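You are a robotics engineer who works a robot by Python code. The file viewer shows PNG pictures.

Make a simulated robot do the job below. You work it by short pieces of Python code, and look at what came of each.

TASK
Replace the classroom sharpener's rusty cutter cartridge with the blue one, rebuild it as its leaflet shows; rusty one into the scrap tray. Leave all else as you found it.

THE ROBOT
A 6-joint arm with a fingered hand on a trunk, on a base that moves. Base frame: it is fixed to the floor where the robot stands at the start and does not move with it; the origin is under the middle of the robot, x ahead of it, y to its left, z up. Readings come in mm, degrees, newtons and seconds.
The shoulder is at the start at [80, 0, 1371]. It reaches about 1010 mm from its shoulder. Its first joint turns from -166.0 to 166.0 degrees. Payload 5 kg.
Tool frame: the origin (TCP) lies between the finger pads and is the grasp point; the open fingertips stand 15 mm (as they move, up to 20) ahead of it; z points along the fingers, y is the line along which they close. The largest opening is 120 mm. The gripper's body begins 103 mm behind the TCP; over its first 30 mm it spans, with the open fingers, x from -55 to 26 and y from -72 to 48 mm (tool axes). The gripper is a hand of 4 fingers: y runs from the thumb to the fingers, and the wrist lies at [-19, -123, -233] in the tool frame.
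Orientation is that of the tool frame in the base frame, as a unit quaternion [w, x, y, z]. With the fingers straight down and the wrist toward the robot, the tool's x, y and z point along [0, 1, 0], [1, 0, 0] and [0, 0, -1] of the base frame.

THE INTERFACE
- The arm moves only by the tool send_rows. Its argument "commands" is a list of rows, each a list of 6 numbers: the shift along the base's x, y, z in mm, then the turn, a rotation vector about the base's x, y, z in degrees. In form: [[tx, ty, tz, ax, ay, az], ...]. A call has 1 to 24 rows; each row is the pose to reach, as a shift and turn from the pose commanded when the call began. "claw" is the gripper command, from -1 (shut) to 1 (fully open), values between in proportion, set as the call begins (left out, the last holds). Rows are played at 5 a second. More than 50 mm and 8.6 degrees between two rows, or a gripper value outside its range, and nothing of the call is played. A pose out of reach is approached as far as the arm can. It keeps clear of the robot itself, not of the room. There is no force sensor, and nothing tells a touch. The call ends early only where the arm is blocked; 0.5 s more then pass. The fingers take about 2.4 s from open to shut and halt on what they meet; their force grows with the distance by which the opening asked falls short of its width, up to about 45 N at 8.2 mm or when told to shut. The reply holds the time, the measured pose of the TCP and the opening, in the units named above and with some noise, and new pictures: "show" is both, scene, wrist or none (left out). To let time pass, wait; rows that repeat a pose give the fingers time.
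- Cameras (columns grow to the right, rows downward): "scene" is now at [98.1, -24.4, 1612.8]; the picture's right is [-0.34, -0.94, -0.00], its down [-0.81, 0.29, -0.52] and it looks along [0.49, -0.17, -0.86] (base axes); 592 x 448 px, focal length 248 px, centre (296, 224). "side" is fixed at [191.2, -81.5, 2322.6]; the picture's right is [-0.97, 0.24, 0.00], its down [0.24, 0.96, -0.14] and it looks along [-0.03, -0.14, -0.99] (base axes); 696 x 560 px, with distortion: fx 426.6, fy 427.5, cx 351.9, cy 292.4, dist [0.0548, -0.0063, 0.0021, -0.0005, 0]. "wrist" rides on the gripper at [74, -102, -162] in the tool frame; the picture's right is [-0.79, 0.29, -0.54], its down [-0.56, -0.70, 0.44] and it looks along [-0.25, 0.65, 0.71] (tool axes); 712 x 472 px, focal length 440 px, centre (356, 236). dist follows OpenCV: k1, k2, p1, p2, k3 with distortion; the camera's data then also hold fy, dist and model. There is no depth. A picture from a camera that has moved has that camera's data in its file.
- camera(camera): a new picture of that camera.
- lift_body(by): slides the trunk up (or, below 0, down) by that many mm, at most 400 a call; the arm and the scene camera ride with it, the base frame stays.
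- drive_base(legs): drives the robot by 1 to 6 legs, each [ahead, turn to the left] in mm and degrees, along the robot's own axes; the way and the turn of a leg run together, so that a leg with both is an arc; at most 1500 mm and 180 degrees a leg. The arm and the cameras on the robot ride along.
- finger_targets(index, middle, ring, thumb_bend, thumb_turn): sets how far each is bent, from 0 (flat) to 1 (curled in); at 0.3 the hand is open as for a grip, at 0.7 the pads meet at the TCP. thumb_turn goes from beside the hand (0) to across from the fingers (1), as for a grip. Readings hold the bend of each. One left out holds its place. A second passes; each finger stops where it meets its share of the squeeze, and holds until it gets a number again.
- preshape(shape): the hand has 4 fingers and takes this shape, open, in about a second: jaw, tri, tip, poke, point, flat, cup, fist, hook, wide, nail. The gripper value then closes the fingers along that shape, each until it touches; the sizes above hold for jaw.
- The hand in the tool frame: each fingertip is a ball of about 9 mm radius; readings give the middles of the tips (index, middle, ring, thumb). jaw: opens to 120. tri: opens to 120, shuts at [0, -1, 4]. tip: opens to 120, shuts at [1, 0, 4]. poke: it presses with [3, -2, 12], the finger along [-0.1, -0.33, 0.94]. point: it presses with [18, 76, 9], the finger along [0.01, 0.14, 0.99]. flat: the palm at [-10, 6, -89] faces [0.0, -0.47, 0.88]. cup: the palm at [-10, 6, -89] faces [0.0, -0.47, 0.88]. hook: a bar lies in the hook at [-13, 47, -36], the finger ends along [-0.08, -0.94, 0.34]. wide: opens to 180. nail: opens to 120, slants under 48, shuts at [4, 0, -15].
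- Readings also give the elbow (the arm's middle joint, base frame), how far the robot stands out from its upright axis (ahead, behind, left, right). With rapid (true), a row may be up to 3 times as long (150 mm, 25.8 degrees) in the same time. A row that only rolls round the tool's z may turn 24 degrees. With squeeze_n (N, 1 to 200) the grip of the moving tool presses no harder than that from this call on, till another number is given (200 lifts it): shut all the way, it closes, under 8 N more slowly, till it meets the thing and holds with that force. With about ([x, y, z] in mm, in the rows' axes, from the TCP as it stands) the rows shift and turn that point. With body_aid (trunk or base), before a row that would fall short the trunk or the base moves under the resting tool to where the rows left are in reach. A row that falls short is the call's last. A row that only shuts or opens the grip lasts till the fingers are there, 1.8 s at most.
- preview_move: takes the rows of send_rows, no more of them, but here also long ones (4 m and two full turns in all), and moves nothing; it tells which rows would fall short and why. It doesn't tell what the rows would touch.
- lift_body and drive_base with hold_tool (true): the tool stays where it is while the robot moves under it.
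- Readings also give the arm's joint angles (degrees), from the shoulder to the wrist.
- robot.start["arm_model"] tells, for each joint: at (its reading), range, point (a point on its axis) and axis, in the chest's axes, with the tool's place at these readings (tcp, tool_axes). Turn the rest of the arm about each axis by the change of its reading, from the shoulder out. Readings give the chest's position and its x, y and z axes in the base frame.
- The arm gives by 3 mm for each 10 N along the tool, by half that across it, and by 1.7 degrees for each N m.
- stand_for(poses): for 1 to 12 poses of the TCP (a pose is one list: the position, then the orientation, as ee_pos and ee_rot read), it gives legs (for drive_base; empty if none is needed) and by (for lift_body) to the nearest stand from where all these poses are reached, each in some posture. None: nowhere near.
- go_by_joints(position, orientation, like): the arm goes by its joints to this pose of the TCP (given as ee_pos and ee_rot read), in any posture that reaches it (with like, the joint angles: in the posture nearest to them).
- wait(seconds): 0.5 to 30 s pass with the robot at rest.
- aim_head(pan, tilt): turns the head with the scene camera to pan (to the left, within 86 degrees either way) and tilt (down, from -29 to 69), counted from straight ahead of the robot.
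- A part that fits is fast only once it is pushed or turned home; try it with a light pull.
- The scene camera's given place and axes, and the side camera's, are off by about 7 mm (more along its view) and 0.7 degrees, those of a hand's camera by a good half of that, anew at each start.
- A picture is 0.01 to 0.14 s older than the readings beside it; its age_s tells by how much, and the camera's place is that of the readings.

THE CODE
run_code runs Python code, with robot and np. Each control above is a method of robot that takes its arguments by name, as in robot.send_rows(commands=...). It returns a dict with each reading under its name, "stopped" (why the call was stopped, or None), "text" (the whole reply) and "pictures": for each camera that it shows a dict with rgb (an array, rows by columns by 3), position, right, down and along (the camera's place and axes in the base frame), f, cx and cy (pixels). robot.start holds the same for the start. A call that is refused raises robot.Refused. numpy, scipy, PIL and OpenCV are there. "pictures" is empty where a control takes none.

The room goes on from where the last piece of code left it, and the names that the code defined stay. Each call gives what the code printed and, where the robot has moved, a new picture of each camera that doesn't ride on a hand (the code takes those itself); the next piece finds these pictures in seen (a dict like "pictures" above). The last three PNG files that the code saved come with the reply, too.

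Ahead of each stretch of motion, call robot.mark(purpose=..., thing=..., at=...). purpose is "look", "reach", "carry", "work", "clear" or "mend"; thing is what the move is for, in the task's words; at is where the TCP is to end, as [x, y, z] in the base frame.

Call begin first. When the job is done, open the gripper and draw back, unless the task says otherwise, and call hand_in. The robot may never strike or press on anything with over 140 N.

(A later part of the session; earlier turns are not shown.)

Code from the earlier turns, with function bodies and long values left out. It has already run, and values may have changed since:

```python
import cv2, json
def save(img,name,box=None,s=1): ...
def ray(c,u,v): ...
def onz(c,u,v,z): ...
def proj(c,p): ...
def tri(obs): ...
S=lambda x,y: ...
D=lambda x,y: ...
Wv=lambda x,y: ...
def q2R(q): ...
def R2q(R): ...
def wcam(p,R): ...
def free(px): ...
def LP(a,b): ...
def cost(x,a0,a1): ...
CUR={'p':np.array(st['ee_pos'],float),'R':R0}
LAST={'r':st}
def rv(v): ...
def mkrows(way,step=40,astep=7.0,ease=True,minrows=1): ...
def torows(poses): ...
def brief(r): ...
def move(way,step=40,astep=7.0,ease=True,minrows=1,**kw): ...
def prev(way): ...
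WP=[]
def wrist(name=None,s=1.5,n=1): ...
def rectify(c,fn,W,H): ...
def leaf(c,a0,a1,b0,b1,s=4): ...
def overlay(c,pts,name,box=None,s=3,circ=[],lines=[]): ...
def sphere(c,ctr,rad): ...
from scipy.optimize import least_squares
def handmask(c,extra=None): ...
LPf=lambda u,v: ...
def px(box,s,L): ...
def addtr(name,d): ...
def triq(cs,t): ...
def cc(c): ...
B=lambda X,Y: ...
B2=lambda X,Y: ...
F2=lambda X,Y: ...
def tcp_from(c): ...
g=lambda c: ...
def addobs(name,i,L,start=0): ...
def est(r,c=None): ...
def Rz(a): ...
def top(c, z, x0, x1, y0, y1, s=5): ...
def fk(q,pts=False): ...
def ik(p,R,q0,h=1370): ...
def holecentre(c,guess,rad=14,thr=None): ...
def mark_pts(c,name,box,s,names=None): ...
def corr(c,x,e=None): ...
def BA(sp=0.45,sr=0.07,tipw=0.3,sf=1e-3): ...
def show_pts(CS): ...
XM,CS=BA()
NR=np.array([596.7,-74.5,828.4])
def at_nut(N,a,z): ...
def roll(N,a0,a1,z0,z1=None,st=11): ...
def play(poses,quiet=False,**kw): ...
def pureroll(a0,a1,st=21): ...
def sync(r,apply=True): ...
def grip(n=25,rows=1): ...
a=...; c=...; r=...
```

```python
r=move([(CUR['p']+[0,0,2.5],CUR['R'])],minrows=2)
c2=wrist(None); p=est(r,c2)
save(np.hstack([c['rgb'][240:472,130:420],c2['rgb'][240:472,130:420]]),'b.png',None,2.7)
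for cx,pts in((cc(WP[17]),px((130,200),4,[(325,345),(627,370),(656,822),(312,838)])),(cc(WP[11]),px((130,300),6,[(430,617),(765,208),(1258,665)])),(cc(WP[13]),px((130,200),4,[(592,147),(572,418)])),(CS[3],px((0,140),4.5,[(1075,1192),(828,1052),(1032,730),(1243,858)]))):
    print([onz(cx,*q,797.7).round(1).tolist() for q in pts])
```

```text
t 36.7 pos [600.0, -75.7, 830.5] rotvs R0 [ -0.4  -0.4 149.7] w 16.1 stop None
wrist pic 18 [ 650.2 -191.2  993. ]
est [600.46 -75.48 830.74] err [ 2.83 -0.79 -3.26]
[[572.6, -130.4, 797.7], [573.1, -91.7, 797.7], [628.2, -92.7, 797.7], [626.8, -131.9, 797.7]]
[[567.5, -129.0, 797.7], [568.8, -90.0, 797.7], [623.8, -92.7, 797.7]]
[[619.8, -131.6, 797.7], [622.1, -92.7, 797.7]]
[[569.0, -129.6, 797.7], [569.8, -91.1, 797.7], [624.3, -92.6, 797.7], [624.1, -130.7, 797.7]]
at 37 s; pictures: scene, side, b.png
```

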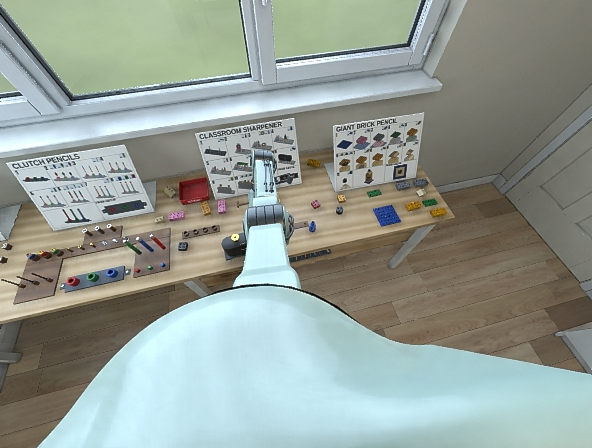

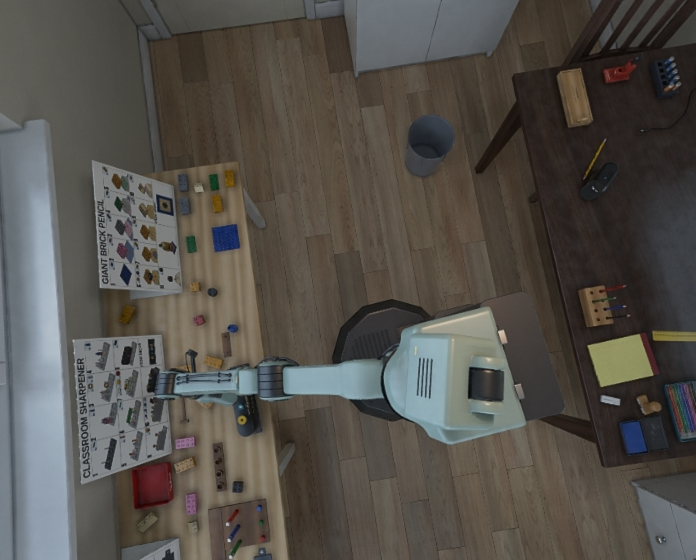

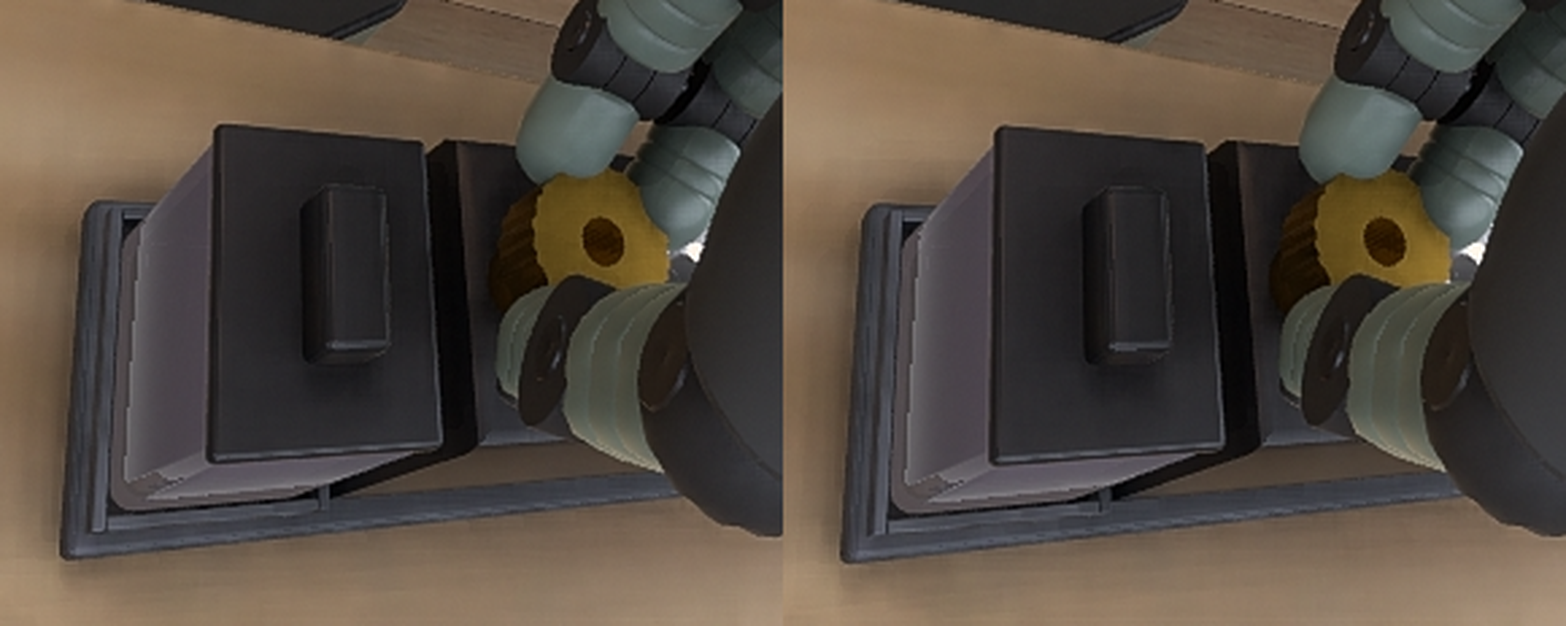

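```python
a_,b_=WP[10],WP[15]
save(np.vstack([a_['rgb'][230:400,130:420],b_['rgb'][230:400,130:420]]),'a.png',None,4.5)
def match(a,b,box,srch=12):
    A=cv2.cvtColor(a['rgb'],cv2.COLOR_RGB2GRAY);Bq=cv2.cvtColor(b['rgb'],cv2.COLOR_RGB2GRAY)
    x0,y0,x1,y1=box;T=A[y0:y1,x0:x1];Sx=Bq[y0-srch:y1+srch,x0-srch:x1+srch]
    M=cv2.matchTemplate(Sx,T,cv2.TM_CCOEFF_NORMED);_,mx,_,(x,y)=cv2.minMaxLoc(M)
    if x in(0,2*srch) or y in (0,2*srch): return None
    dx=0.5*(M[y,x-1]-M[y,x+1])/(M[y,x-1]-2*M[y,x]+M[y,x+1]);dy=0.5*(M[y-1,x]-M[y+1,x])/(M[y-1,x]-2*M[y,x]+M[y+1,x])
    return np.array([x+dx-srch,y+dy-srch]).round(2),round(mx,2)
print('nut',match(a_,b_,(338,316,362,340)),'bush',match(a_,b_,(255,245,310,300)),'FINE',match(a_,b_,(180,255,235,295)))
c=cc(a_);print('per mm z',proj(c,NR+[0,0,1])-proj(c,NR))
```

```text
nut (array([3.22, 1.08], dtype=float32), 0.96) bush (array([2.22, 1.17], dtype=float32), 0.97) FINE (array([2.28, 1.21], dtype=float32), 0.95)
per mm z [ 1.16360015 -0.65898727]
at 37 s; pictures: a.png
```

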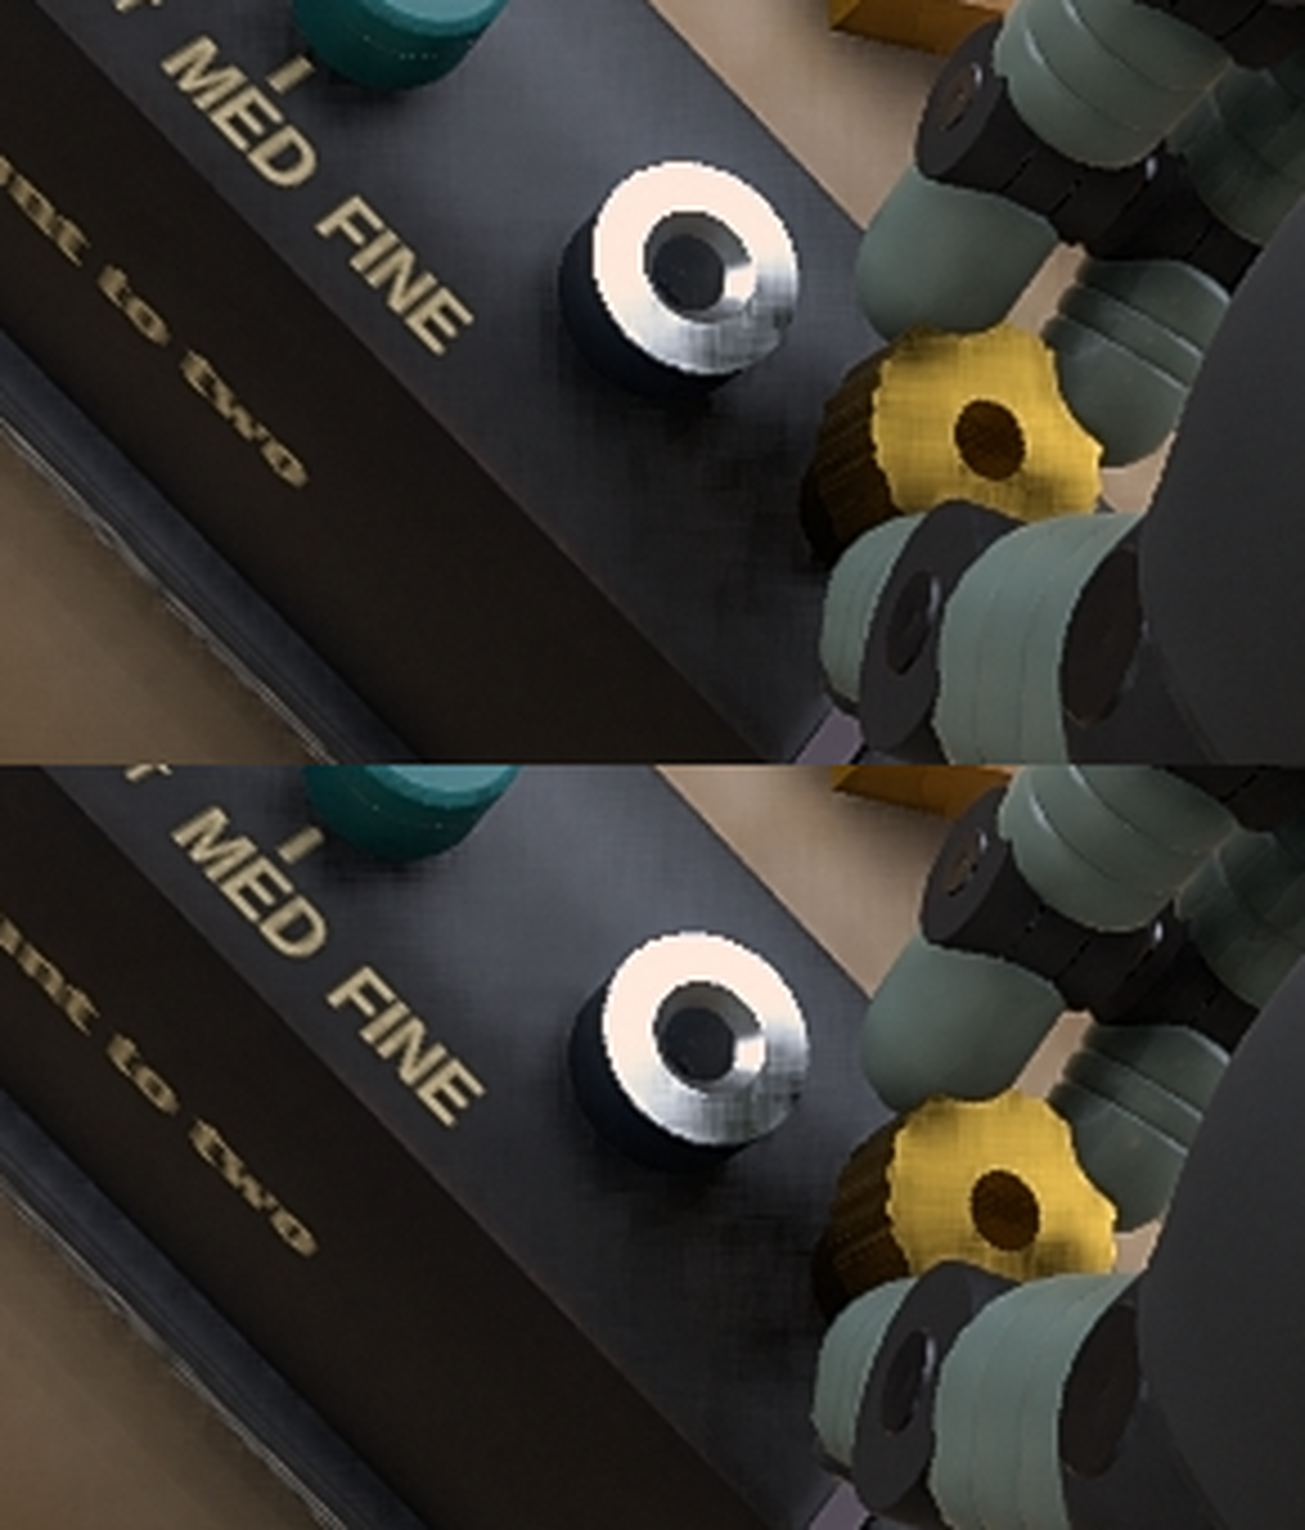

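```python
def nut_from(c,z,guess=(352,329)):
    q,a=holecentre(c,guess); N=onz(cc(c),*q,z); p,R=tcp_from(c)
    print('hole',q.round(1),round(a),'N',N.round(1),'in tool',R.inv().apply(N-p).round(1)); return N
N1=nut_from(WP[17],829.8);N2=nut_from(WP[18],829.8)
NR=np.array([*(N1+N2)[:2]/2,829.7]); DN=np.array([0.3,0.0,0])
def windback(N,a0,a1,zg,claw=-0.3):
    play([at_nut(N,a0,zg+1)]*1,claw=claw,quiet=True)
    play([at_nut(N,a0,zg+4)]+[(at_nut(N,a0,zg+4)[0],R) for _,R in pureroll(a0,a1)]+[at_nut(N,a1,zg)]*2,quiet=True)
    r=LAST['r'];brief(r);return r
r=windback(NR,150,-115,828.5)
c=wrist(None);est(r,c);N=nut_from(c,829.7,proj(cc(c),NR))
overlay(cc(c),[NR],'b.png',(130,200,460,470),4,circ=[(NR,13.7),(NR,4)])
```

```text
hole [353.4 329.6] 213 N [601.7 -76.1 829.8] in tool [-0.6 -0.2 -1.3]
hole [352.9 329.6] 210 N [600.6 -73.4 829.8] in tool [-1.4  1.2  1.2]
t 41.5 pos [600.8, -76.0, 827.9] rotvs R0 [   0.     0.  -115.2] w 42.6 stop None
wrist pic 19 [711.9 -14.  989.3]
est [600.87 -75.21 827.73] err [-0.02 -0.56 -0.77]
hole [355.8 329.7] 214 N [599.8 -73.7 829.7] in tool [-1.3 -0.1 -2.1]
at 42 s; pictures: scene, side, b.png
```

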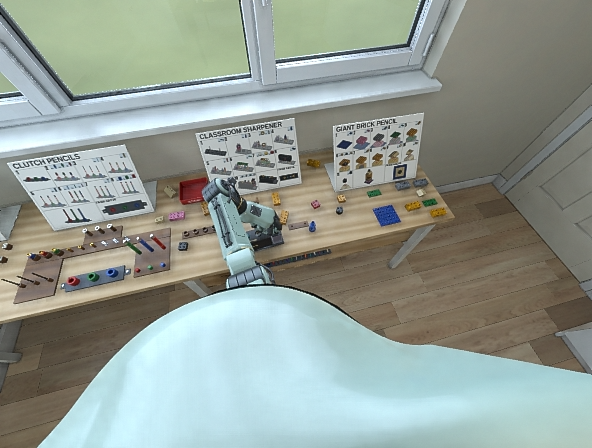

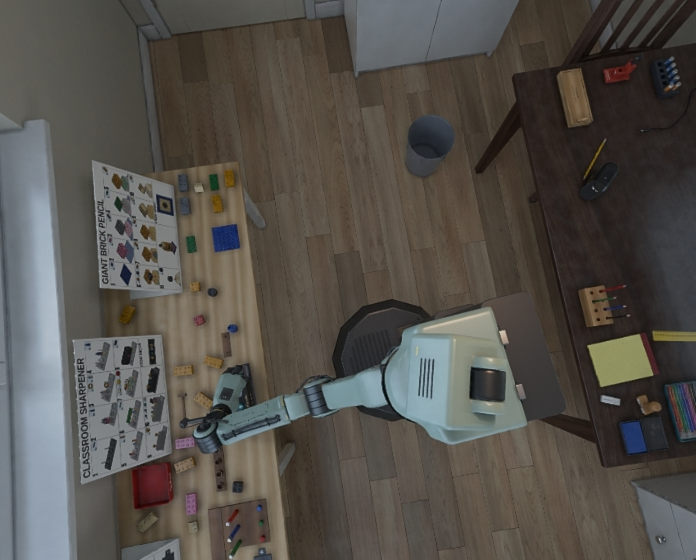

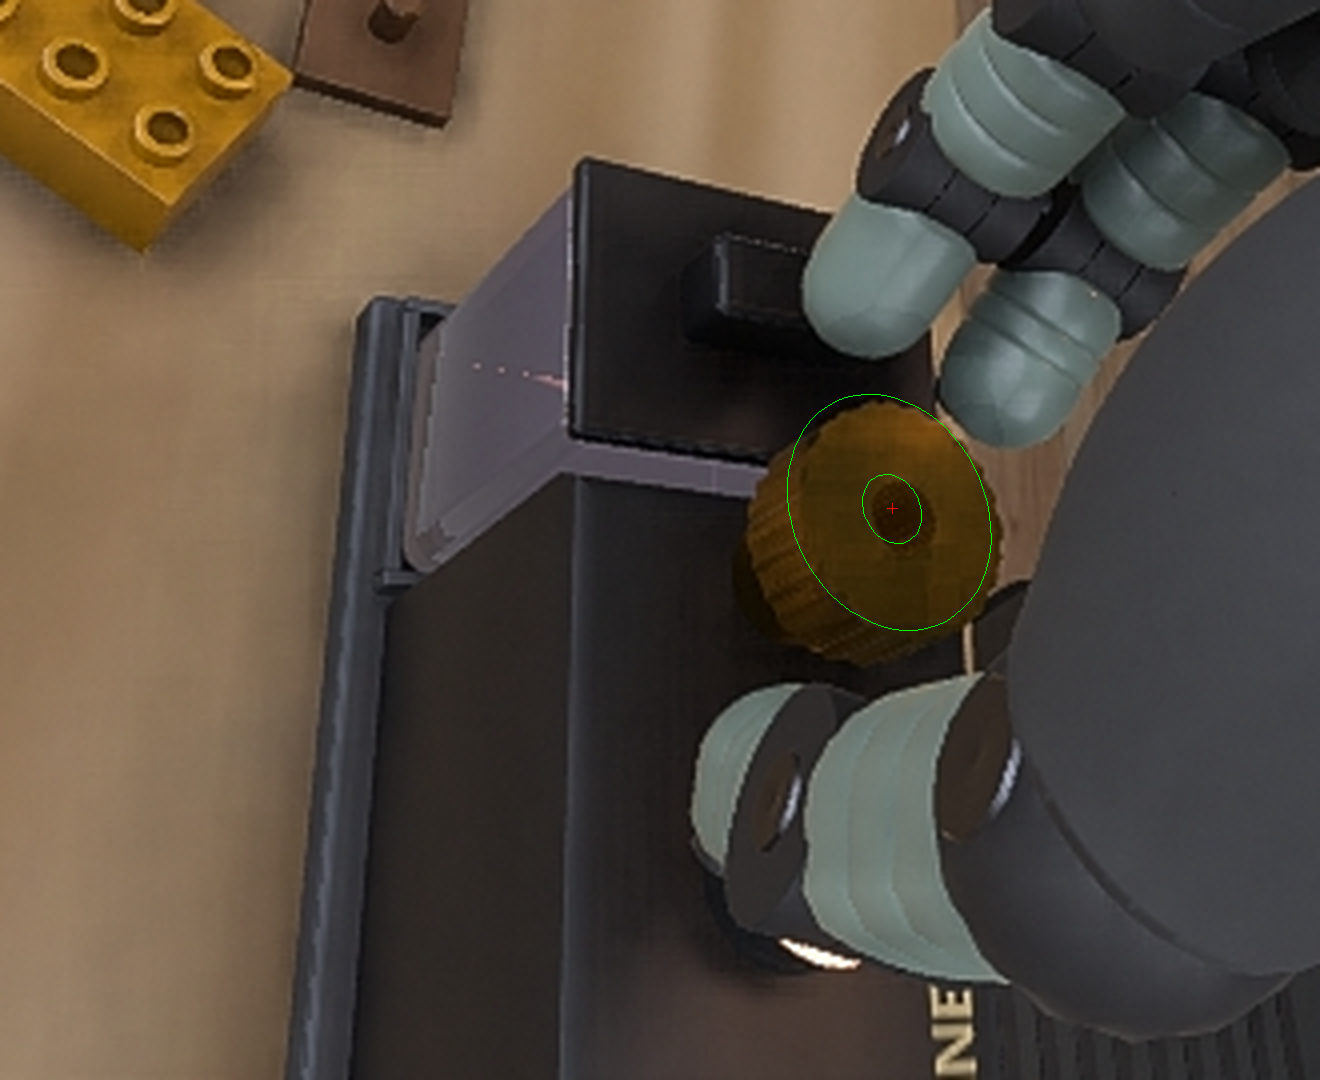

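```python
NR=np.array([600.0,-74.3,830.5]); DN=np.array([-0.3,0.0,0])
r=play([at_nut(NR,-115,829)],claw=-1,squeeze_n=25); print(r['fingertips'])
a=-115
for a1 in(-45,15,85,140):
    r=play(roll(NR,a,a1,CUR['p'][2],832.5)); a=a1
    c=wrist(None); p=est(r,c); print(holecentre(c,(351,328)))
    if p[2]>831.7: break
print(a,r['joint angles'])
save(np.hstack([WP[14 if a==-45 else 15 if a==15 else 16 if a==85 else 17]['rgb'][200:472,130:420],c['rgb'][200:472,130:420]]),'b.png',None,2.7)
```

```text
t 43.4 pos [601.1, -74.5, 827.4] rotvs R0 [-1.000e-01  1.000e-01 -1.151e+02] w 19.7 stop None
[[12.8, 17.8, 4.6], [-12.2, 17.9, 4.2], [-32.5, -8.1, -72.5], [-0.8, -18.1, 3.7]]
t 45.5 pos [598.7, -73.7, 828.4] rotvs R0 [ -0.2   0.1 -45.1] w 18.9 stop None
wrist pic 20 [580.9  50.1 990.6]
est [599.04 -74.4  828.71] err [-1.17 -0.31 -3.79]
(array([354.36117974, 326.42966337]), 202.375)
t 47.5 pos [600.4, -75.9, 829.7] rotvs R0 [-0.4 -0.1 15. ] w 18.7 stop None
wrist pic 21 [483.  -29.9 990.5]
est [600.89 -76.02 829.52] err [ 0.97 -2.01 -2.98]
(array([355.720643  , 329.87288977]), 251.75)
t 49.5 pos [602.3, -76.7, 830.8] rotvs R0 [-0.5 -0.7 85. ] w 18.4 stop None
wrist pic 22 [ 517.4 -170.6  991.5]
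est [602.62 -76.2  830.83] err [ 2.91 -1.93 -1.67]
(array([352.81330504, 329.29471604]), 213.5)
t 51.0 pos [602.1, -76.4, 831.3] rotvs R0 [ -1.1  -0.8 139.6] w 17.3 stop None
wrist pic 23 [ 630.2 -198.8  993.1]
est [602.73 -75.73 831.43] err [ 2.92 -1.2  -1.07]
(array([352.13872725, 330.13910027]), 209.4375)
140 [12.9, 44.6, 0.0, 34.8, 17.9, -111.3, -151.1]
at 51 s; pictures: scene, side, b.png
```

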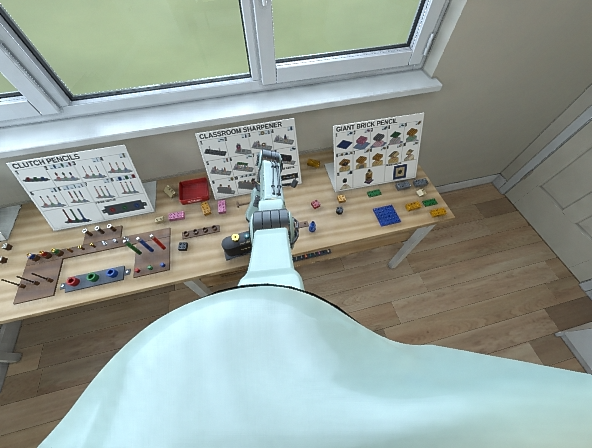

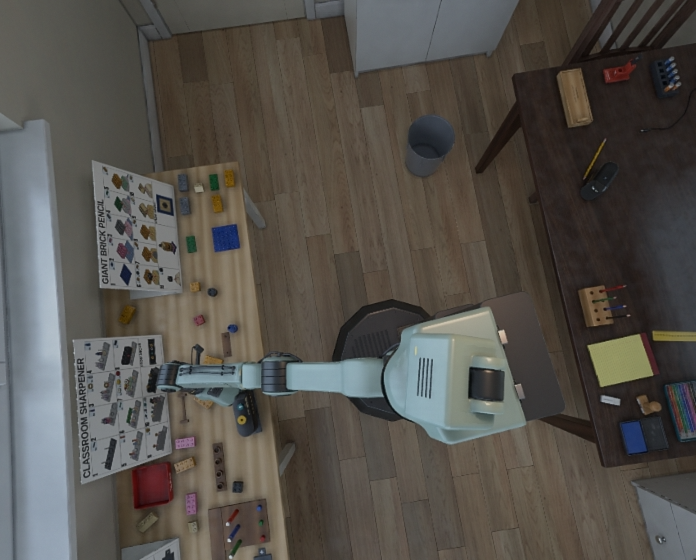

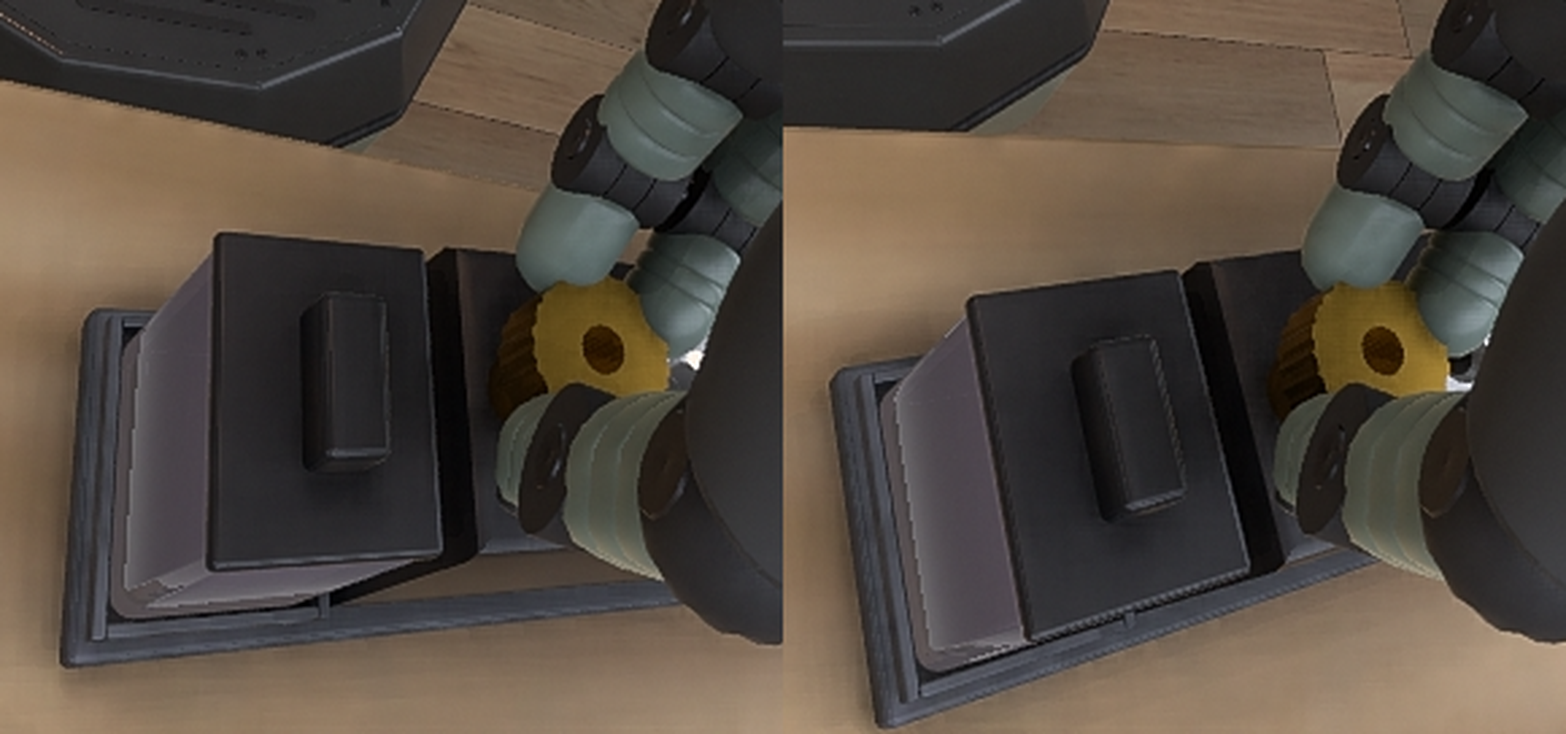

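```python
r=move([(CUR['p']+[0,0,3],CUR['R'])],minrows=2)
c2=wrist(None); p=est(r,c2)
print('nut',match(c,c2,(338,316,362,340)),'lid',match(c,c2,(225,310,285,400)))
print('stroke2->3 at 15:','nut',match(WP[15],WP[21],(338,316,362,340)),'bush',match(WP[15],WP[21],(255,245,310,300)),'FINE',match(WP[15],WP[21],(180,255,235,295)))
```

```text
t 51.6 pos [601.5, -75.1, 831.3] rotvs R0 [ -0.7  -0.5 139.6] w 17.5 stop None
wrist pic 24 [ 630.5 -198.6  992.4]
est [602.25 -75.17 830.99] err [ 2.45 -0.64 -4.51]
nut (array([-0.9 , -0.05], dtype=float32), 0.98) lid (array([-0.79, -0.85], dtype=float32), 0.92)
stroke2->3 at 15: nut (array([ 1.93, -1.35], dtype=float32), 0.96) bush (array([-0.08,  1.07], dtype=float32), 0.99) FINE (array([-0.4 ,  3.81], dtype=float32), 0.88)
at 52 s; pictures: scene, side
```

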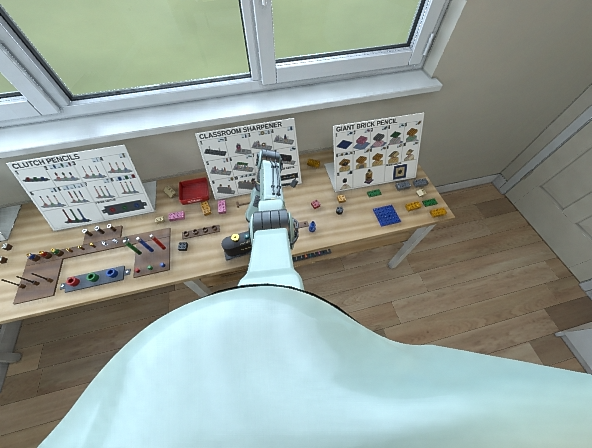

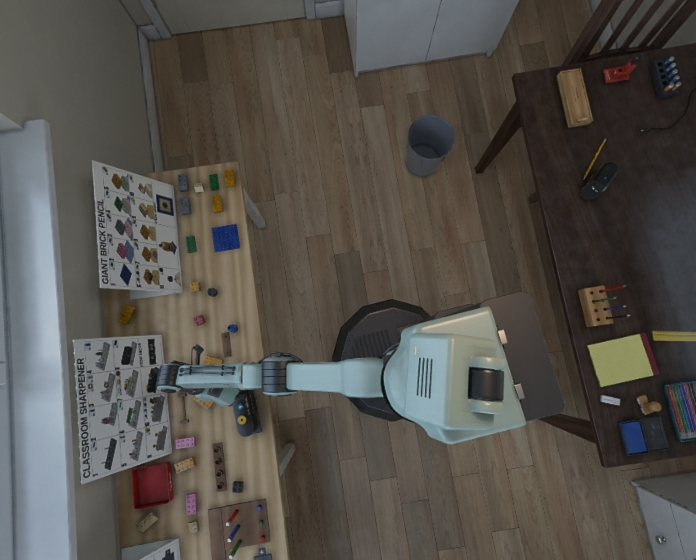

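```python
N1=nut_from(WP[23],832.5);N2=nut_from(WP[24],832.5)
NR=np.array([602.2,-74.8,832.5])
r=windback(NR,140,-115,831)
c=wrist(None);est(r,c);N=nut_from(c,832.5,proj(cc(c),NR))
print('nut',match(WP[19],c,(338,312,374,348)),'lid',match(WP[19],c,(258,285,310,335)))
print('nut',match(WP[13],WP[19],(338,312,374,348)),'lid',match(WP[13],WP[19],(258,285,310,335)))
overlay(cc(c),[NR],'b.png',(130,200,460,470),4,circ=[(NR,13.7),(NR,4)])
```

```text
hole [352.1 330.1] 210 N [603.9 -75.3 832.5] in tool [-0.2 -0.6 -0.9]
hole [351.3 330.1] 209 N [603.6 -76.6 832.5] in tool [ 0.6 -1.4 -1.8]
t 56.2 pos [601.7, -74.4, 830.3] rotvs R0 [ 1.000e-01  3.000e-01 -1.155e+02] w 41.9 stop None
wrist pic 25 [711.5 -15.6 994.1]
est [601.06 -74.75 831.2 ] err [-1.41  0.17  0.2 ]
hole [350.6 330.5] 208 N [601.  -74.4 832.5] in tool [ 0.2 -0.9 -0.4]
nut (array([-5.24,  1.  ], dtype=float32), 0.9) lid (array([-5.13,  1.96], dtype=float32), 0.97)
nut (array([1.06, 1.59], dtype=float32), 0.9) lid (array([-0.59,  2.94], dtype=float32), 0.94)
at 56 s; pictures: scene, side, b.png
```

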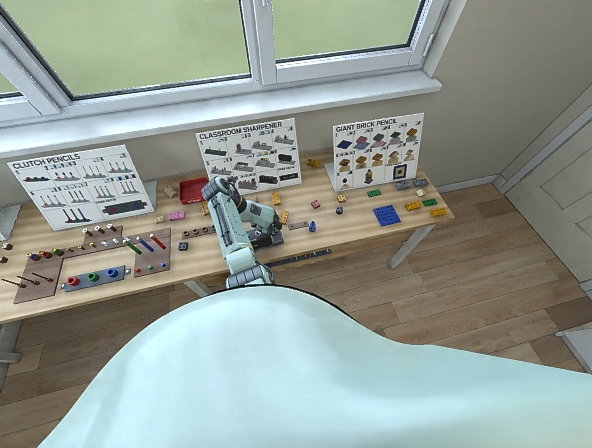

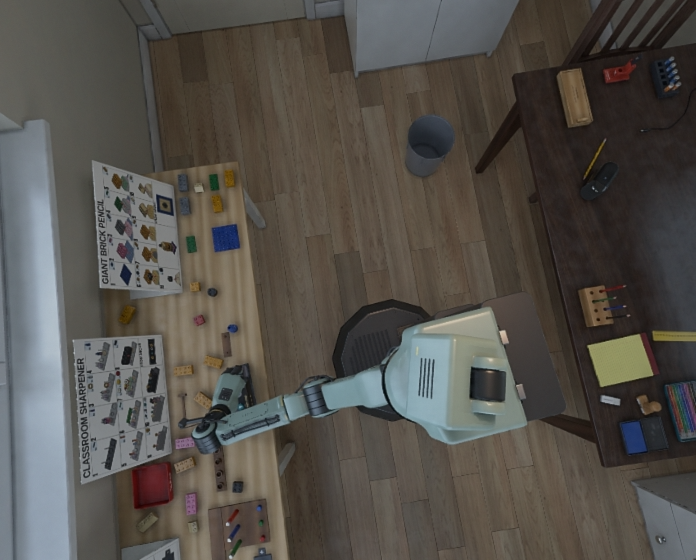

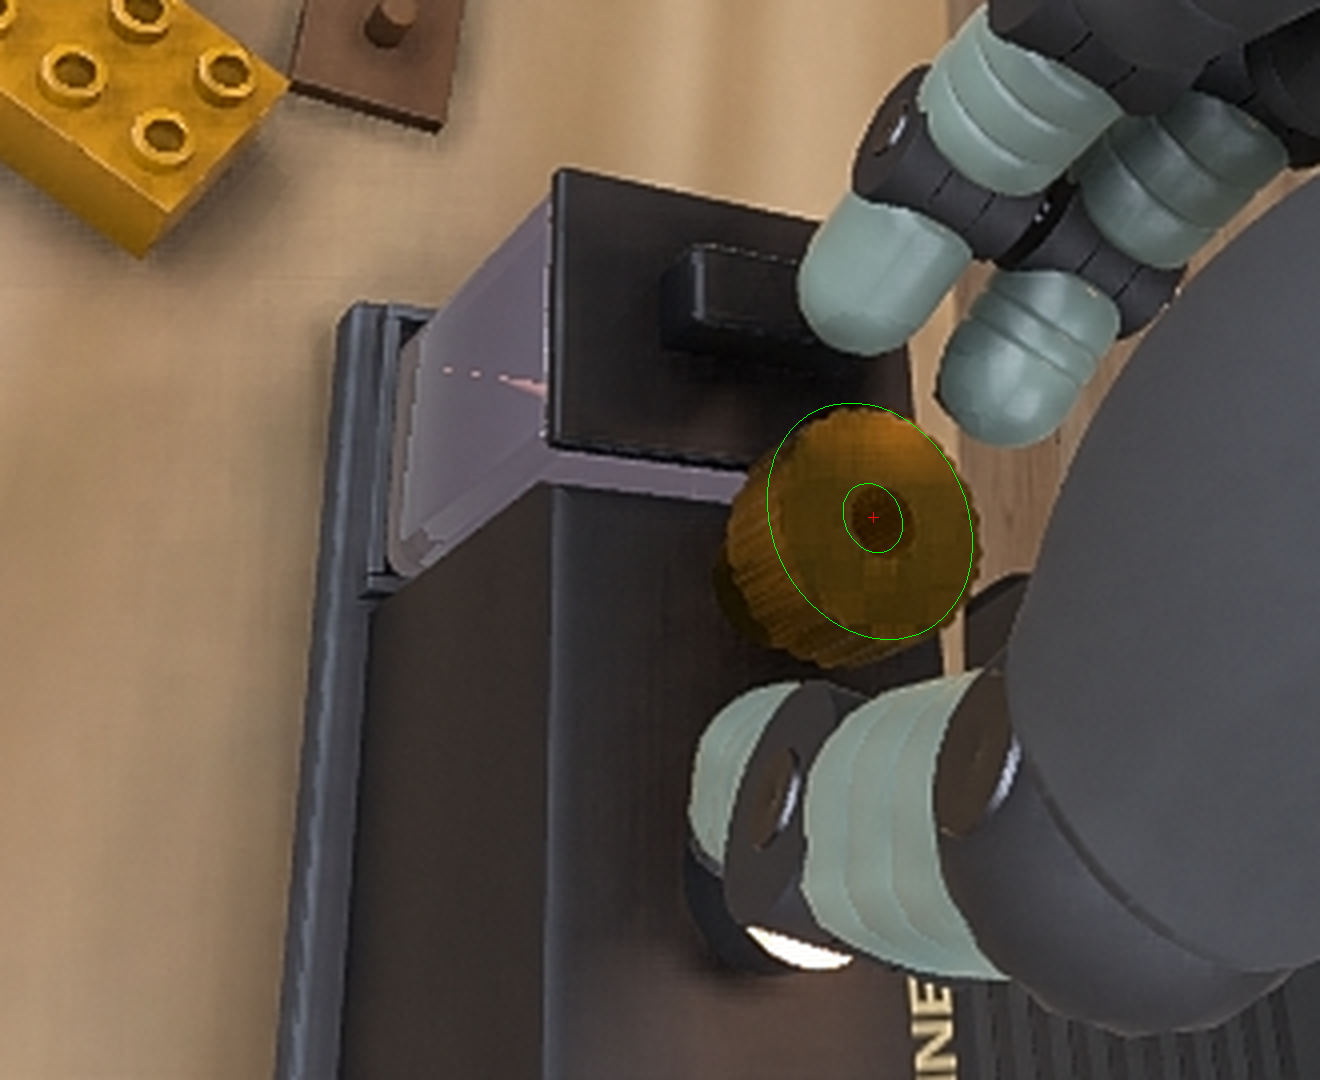

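```python
NR=np.array([601.8,-74.6,831.3]); DN=np.array([0.0,0.0,0])
r=play([at_nut(NR,-115,830)],claw=-1,squeeze_n=25); print(r['fingertips'])
def ff(a): return np.array([np.interp(a,[-115,-45,15,85,140],[0,0.7,-0.4,-1.2,-1.5]),np.interp(a,[-115,-45,15,85,140],[0,0,0.7,1.0,0.7]),0])
def rollff(N,a0,a1,z0,z1=None,st=11):
    n=int(np.ceil(abs(a1-a0)/st))+1
    w=np.ones(n);w[0]=0.6;w[-1]=0.4
    t=np.cumsum(w)/w.sum(); z1=z0 if z1 is None else z1
    return [at_nut(N+ff(a0+(a1-a0)*k),a0+(a1-a0)*k,z0+(z1-z0)*k) for k in t]
a=-115
for a1,zz in((-45,833.5),(15,834),(85,834.5),(140,835)):
    r=play(rollff(NR,a,a1,CUR['p'][2],zz)); a=a1
    c=wrist(None); p=est(r,c); print(holecentre(c,(351,328)))
    if p[2]>zz-0.8: break
print(a,r['joint angles'])
save(np.hstack([WP[20 if a==-45 else 21 if a==15 else 22 if a==85 else 23]['rgb'][200:472,130:420],c['rgb'][200:472,130:420]]),'b.png',None,2.7)
```

```text
t 56.9 pos [600.2, -74.3, 831.0] rotvs R0 [-1.000e-01  3.000e-01 -1.154e+02] w 29.7 stop None
[[12.2, 23.5, 5.4], [-10.9, 23.1, 3.8], [-33.0, -7.9, -65.8], [0.3, -24.0, 3.9]]
t 58.9 pos [602.0, -74.4, 830.8] rotvs R0 [ -0.5   0.2 -44.7] w 16.6 stop None
wrist pic 26 [582.4  51.1 991.8]
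est [601.54 -74.7  830.88] err [-0.96 -0.1  -2.62]
(array([352.42405401, 329.82594599]), 204.8125)
t 60.6 pos [601.3, -76.7, 831.1] rotvs R0 [-0.5 -0.2 15. ] w 16.4 stop None
wrist pic 27 [484.6 -29.1 992.4]
est [602.25 -76.19 831.3 ] err [ 0.85 -2.29 -2.7 ]
(array([352.5242452 , 332.12522873]), 273.25)
t 62.5 pos [601.8, -77.0, 832.4] rotvs R0 [-0.2 -0.4 84.6] w 15.4 stop None
wrist pic 28 [ 517.4 -170.4  992.9]
est [601.91 -76.17 832.14] err [ 1.31 -2.57 -2.36]
(array([347.47329938, 326.62813026]), 334.4375)
t 64.1 pos [601.6, -76.6, 832.9] rotvs R0 [ -0.3  -0.7 139.7] w 14.7 stop None
wrist pic 29 [ 630.3 -198.2  993.8]
est [601.72 -75.58 832.68] err [ 1.42 -1.68 -2.32]
(array([348.94289662, 330.45081416]), 209.1875)
140 [12.7, 44.8, 0.0, 34.6, 17.8, -111.8, -151.0]
at 64 s; pictures: scene, side, b.png
```

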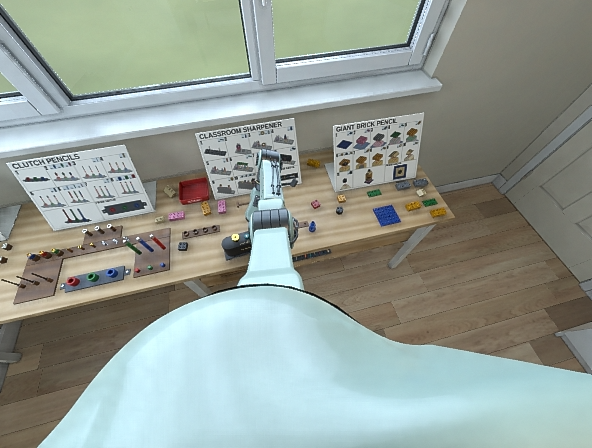

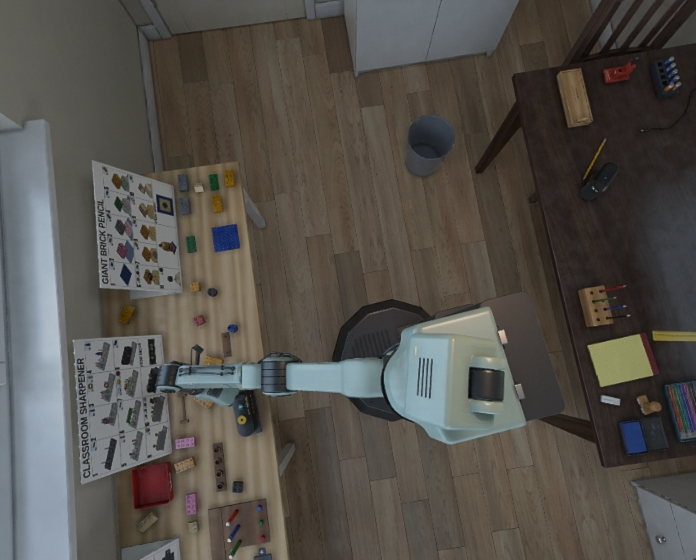

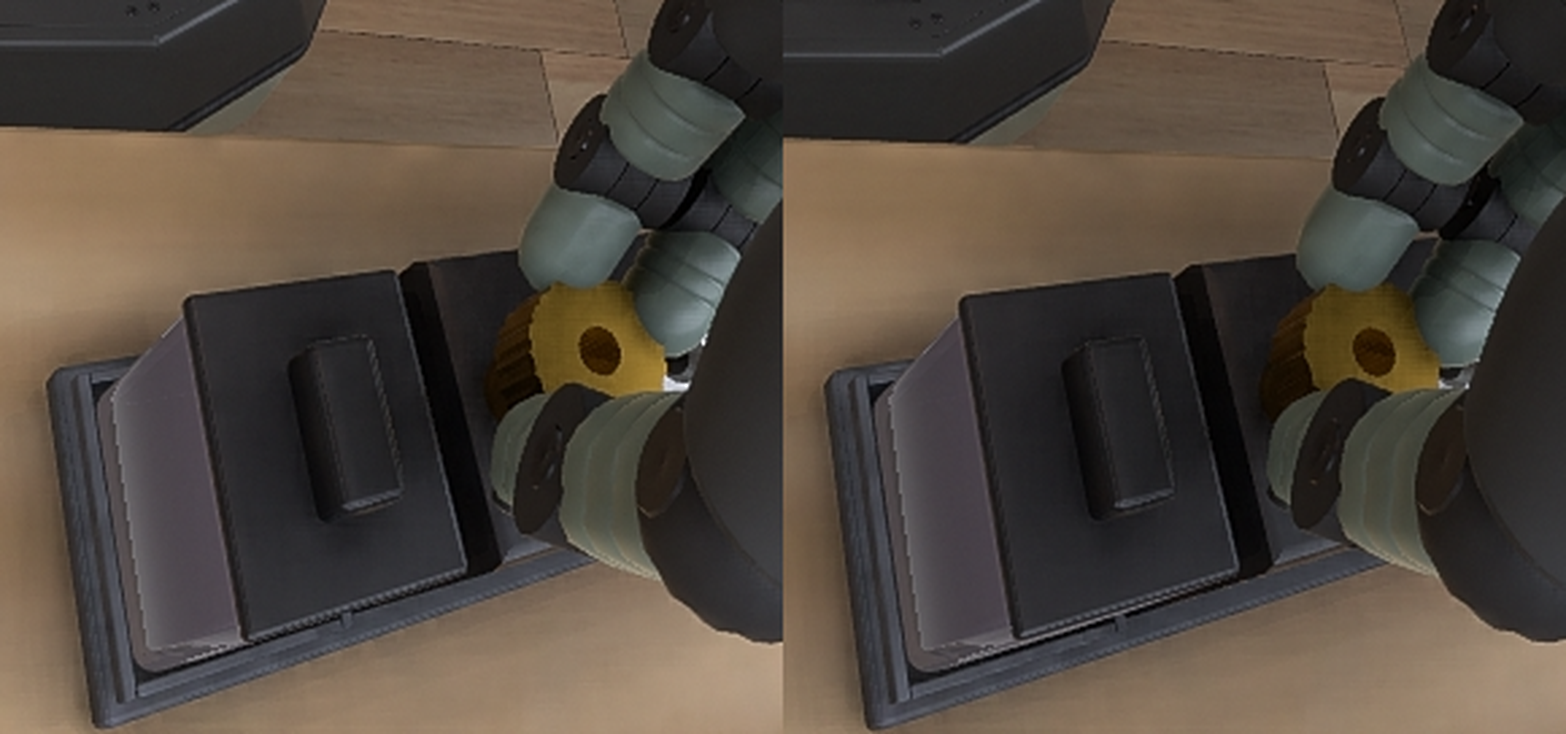

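```python
def track(a,b,pts,hw=12,srch=16):
    out=[]
    for u,v in pts:
        u,v=int(u),int(v); m=match(a,b,(u-hw,v-hw,u+hw,v+hw),srch)
        out.append(None if m is None or m[1]<0.8 else m[0])
    return out
ref=WP[15];cr=cc(ref)
save(ref['rgb'],'a.png',(0,100,420,472),3)
feat=[((284,290),811.7),((205,277),803),((226,298),803),((175,248),803),((196,243),803),((216,217),815),((135,205),803),((150,218),803),((141,139),828.4)]
P3=np.array([onz(cr,u,v,z) for (u,v),z in feat])
def rel(b):
    d=track(ref,b,[f[0] for f in feat])
    ok=[i for i in range(len(feat)) if d[i] is not None]
    def f(x):
        return np.concatenate([proj(cr,rv([0,0,x[3]]).apply(P3[i]-P3[0])+P3[0]+x[:3])-(np.array(feat[i][0])+d[i]) for i in ok]+[[0.1*x[2]]])
    o=least_squares(f,np.zeros(4));x=o.x
    dn=match(ref,b,(342,318,366,342))[0]
    N0=onz(cr,353.5,329.5,829.2)
    Nn=rv([0,0,x[3]]).apply(N0-P3[0])+P3[0]+x[:3]
    e=np.array([353.5,329.5])+dn-proj(cr,Nn);J=proj(cr,Nn+[0,0,1])-proj(cr,Nn)
    print(len(ok),x.round(2),'rms',np.sqrt(np.mean(o.fun**2)).round(2),'rise',(e@J/(J@J)).round(2),'perp',(np.cross(np.r_[J,0],np.r_[e,0])[2]/np.linalg.norm(J)).round(2))
for i in (10,15,21,27): rel(WP[i])
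```

```text
9 [-0.08  1.16 -0.55  0.05] rms 0.13 rise -0.54 perp -0.17
9 [-0.01 -0.   -0.01 -0.01] rms 0.01 rise 0.04 perp -0.02
9 [ 0.06 -0.47 -0.62  1.97] rms 0.15 rise 0.66 perp -0.17
9 [-1.33  0.07 -2.59  1.81] rms 0.15 rise 1.69 perp 0.06
at 64 s; pictures: a.png
```

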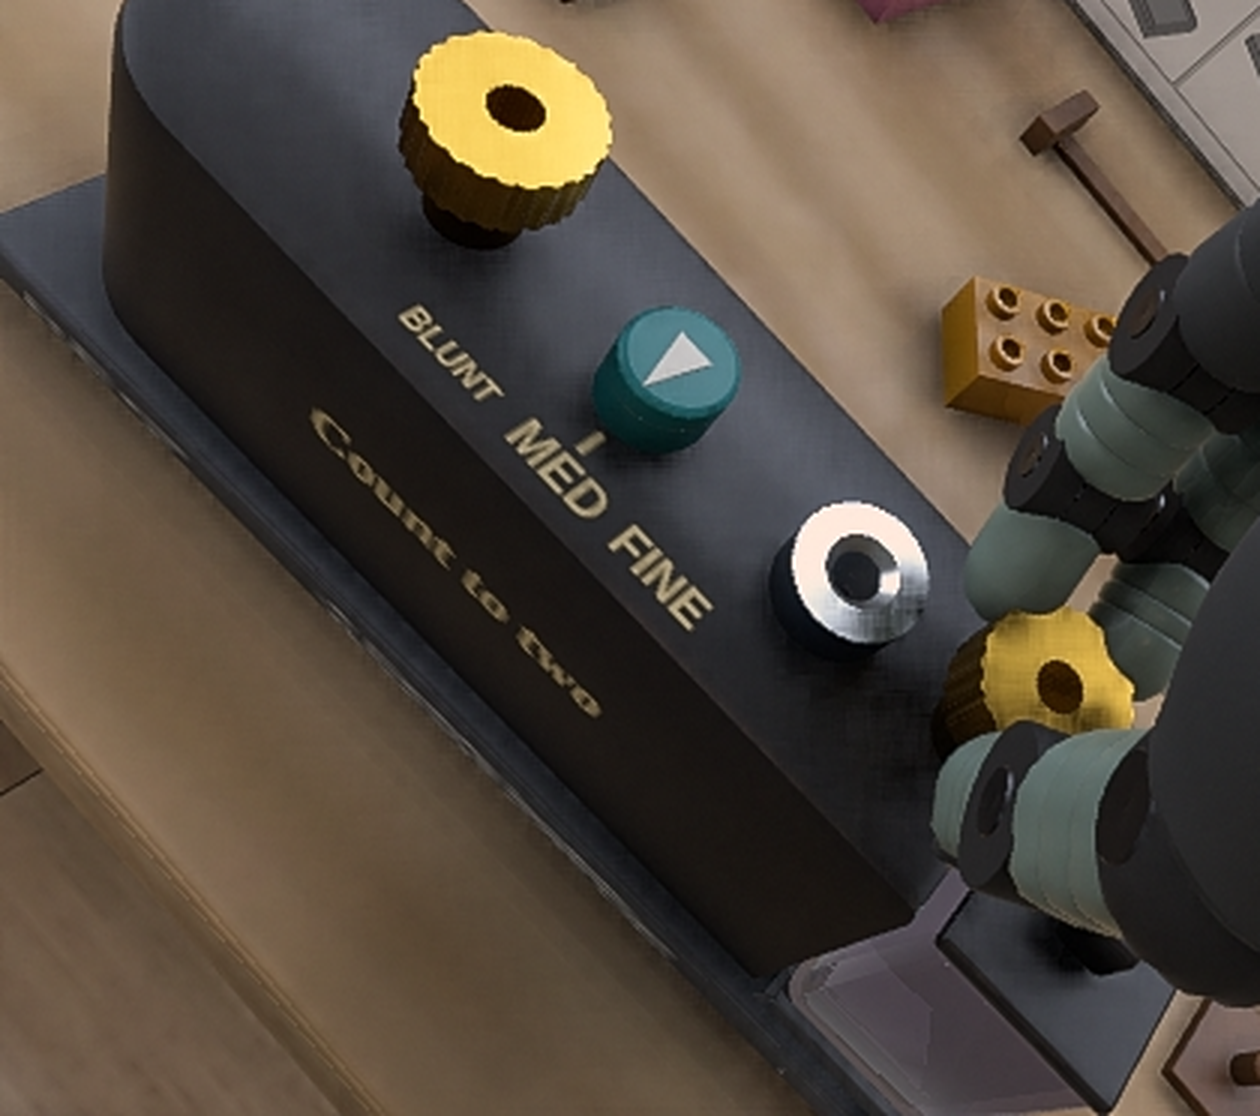

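```python
def closefully(pose,n):
    r=play([pose],claw=-1,squeeze_n=n,quiet=True)
    w=r['gripper_width']
    return r
def stroke_off(N,ztop,a_now,a0=-115,a1=140):
    zg=ztop-1.3
    if a_now is not None: r=windback(N,a_now,a0,zg)
    c=wrist(None); Nn=nut_from(c,ztop,proj(cc(c),[N[0],N[1],ztop]))
    if np.linalg.norm((Nn-N)[:2])>4: raise RuntimeError('nut moved')
    N=np.array([*(0.5*(Nn[:2]+[0.8,-0.5])+0.5*N[:2]),ztop])
    r=play([(CUR['p'].copy(),CUR['R'])],claw=-1,squeeze_n=25)
    rows=rollff(N,a0,a1,zg+2.5,zg+4.5,st=11.2)
    r=play(rows); c=wrist(None); p=est(r,c)
    return N,p[2]-CUR['p'][2],c
NR=np.array([601.8,-75.2,831.2]); zt=831.2
for k in range(2):
    NR,ez,c=stroke_off(NR,zt,140); zt+=0.8
    print('stroke',k,'ez',ez)
    if ez>-1.3: break
save(c['rgb'],'b.png',(130,200,460,470),4)
```

```text
t 68.7 pos [601.1, -74.7, 830.4] rotvs R0 [  -0.2    0.  -115.2] w 41.2 stop None
wrist pic 30 [711.9 -14.5 992.5]
hole [351.4 330.5] 205 N [601.3 -74.6 831.2] in tool [-0.2 -0.7 -0.5]
t 70.0 pos [601.9, -75.2, 831.2] rotvs R0 [  -0.2    0.2 -115.1] w 16.6 stop None
t 75.1 pos [601.0, -75.2, 833.3] rotvs R0 [ -0.4  -0.8 139.5] w 12.8 stop None
wrist pic 31 [ 628.7 -199.   993.6]
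est [601.01 -75.04 832.9 ] err [ 0.56 -0.59 -1.5 ]
stroke 0 ez -1.4997412718267924
t 80.0 pos [601.4, -75.4, 830.8] rotvs R0 [-3.000e-01  1.000e-01 -1.151e+02] w 40.8 stop None
wrist pic 32 [713.4 -14.1 991.9]
hole [352.3 331. ] 210 N [602.  -74.2 832. ] in tool [-0.3 -1.1 -1.1]
t 81.7 pos [602.1, -74.8, 830.6] rotvs R0 [  -0.2    0.2 -115. ] w 16.3 stop None
t 86.9 pos [601.8, -76.8, 832.0] rotvs R0 [ -0.6  -0.4 139.6] w 15.6 stop None
wrist pic 33 [ 630.4 -198.9  992.9]
est [602.04 -76.26 831.58] err [ 1.16 -2.03 -3.62]
stroke 1 ez -3.621153501517938
at 87 s; pictures: scene, side, b.png
```

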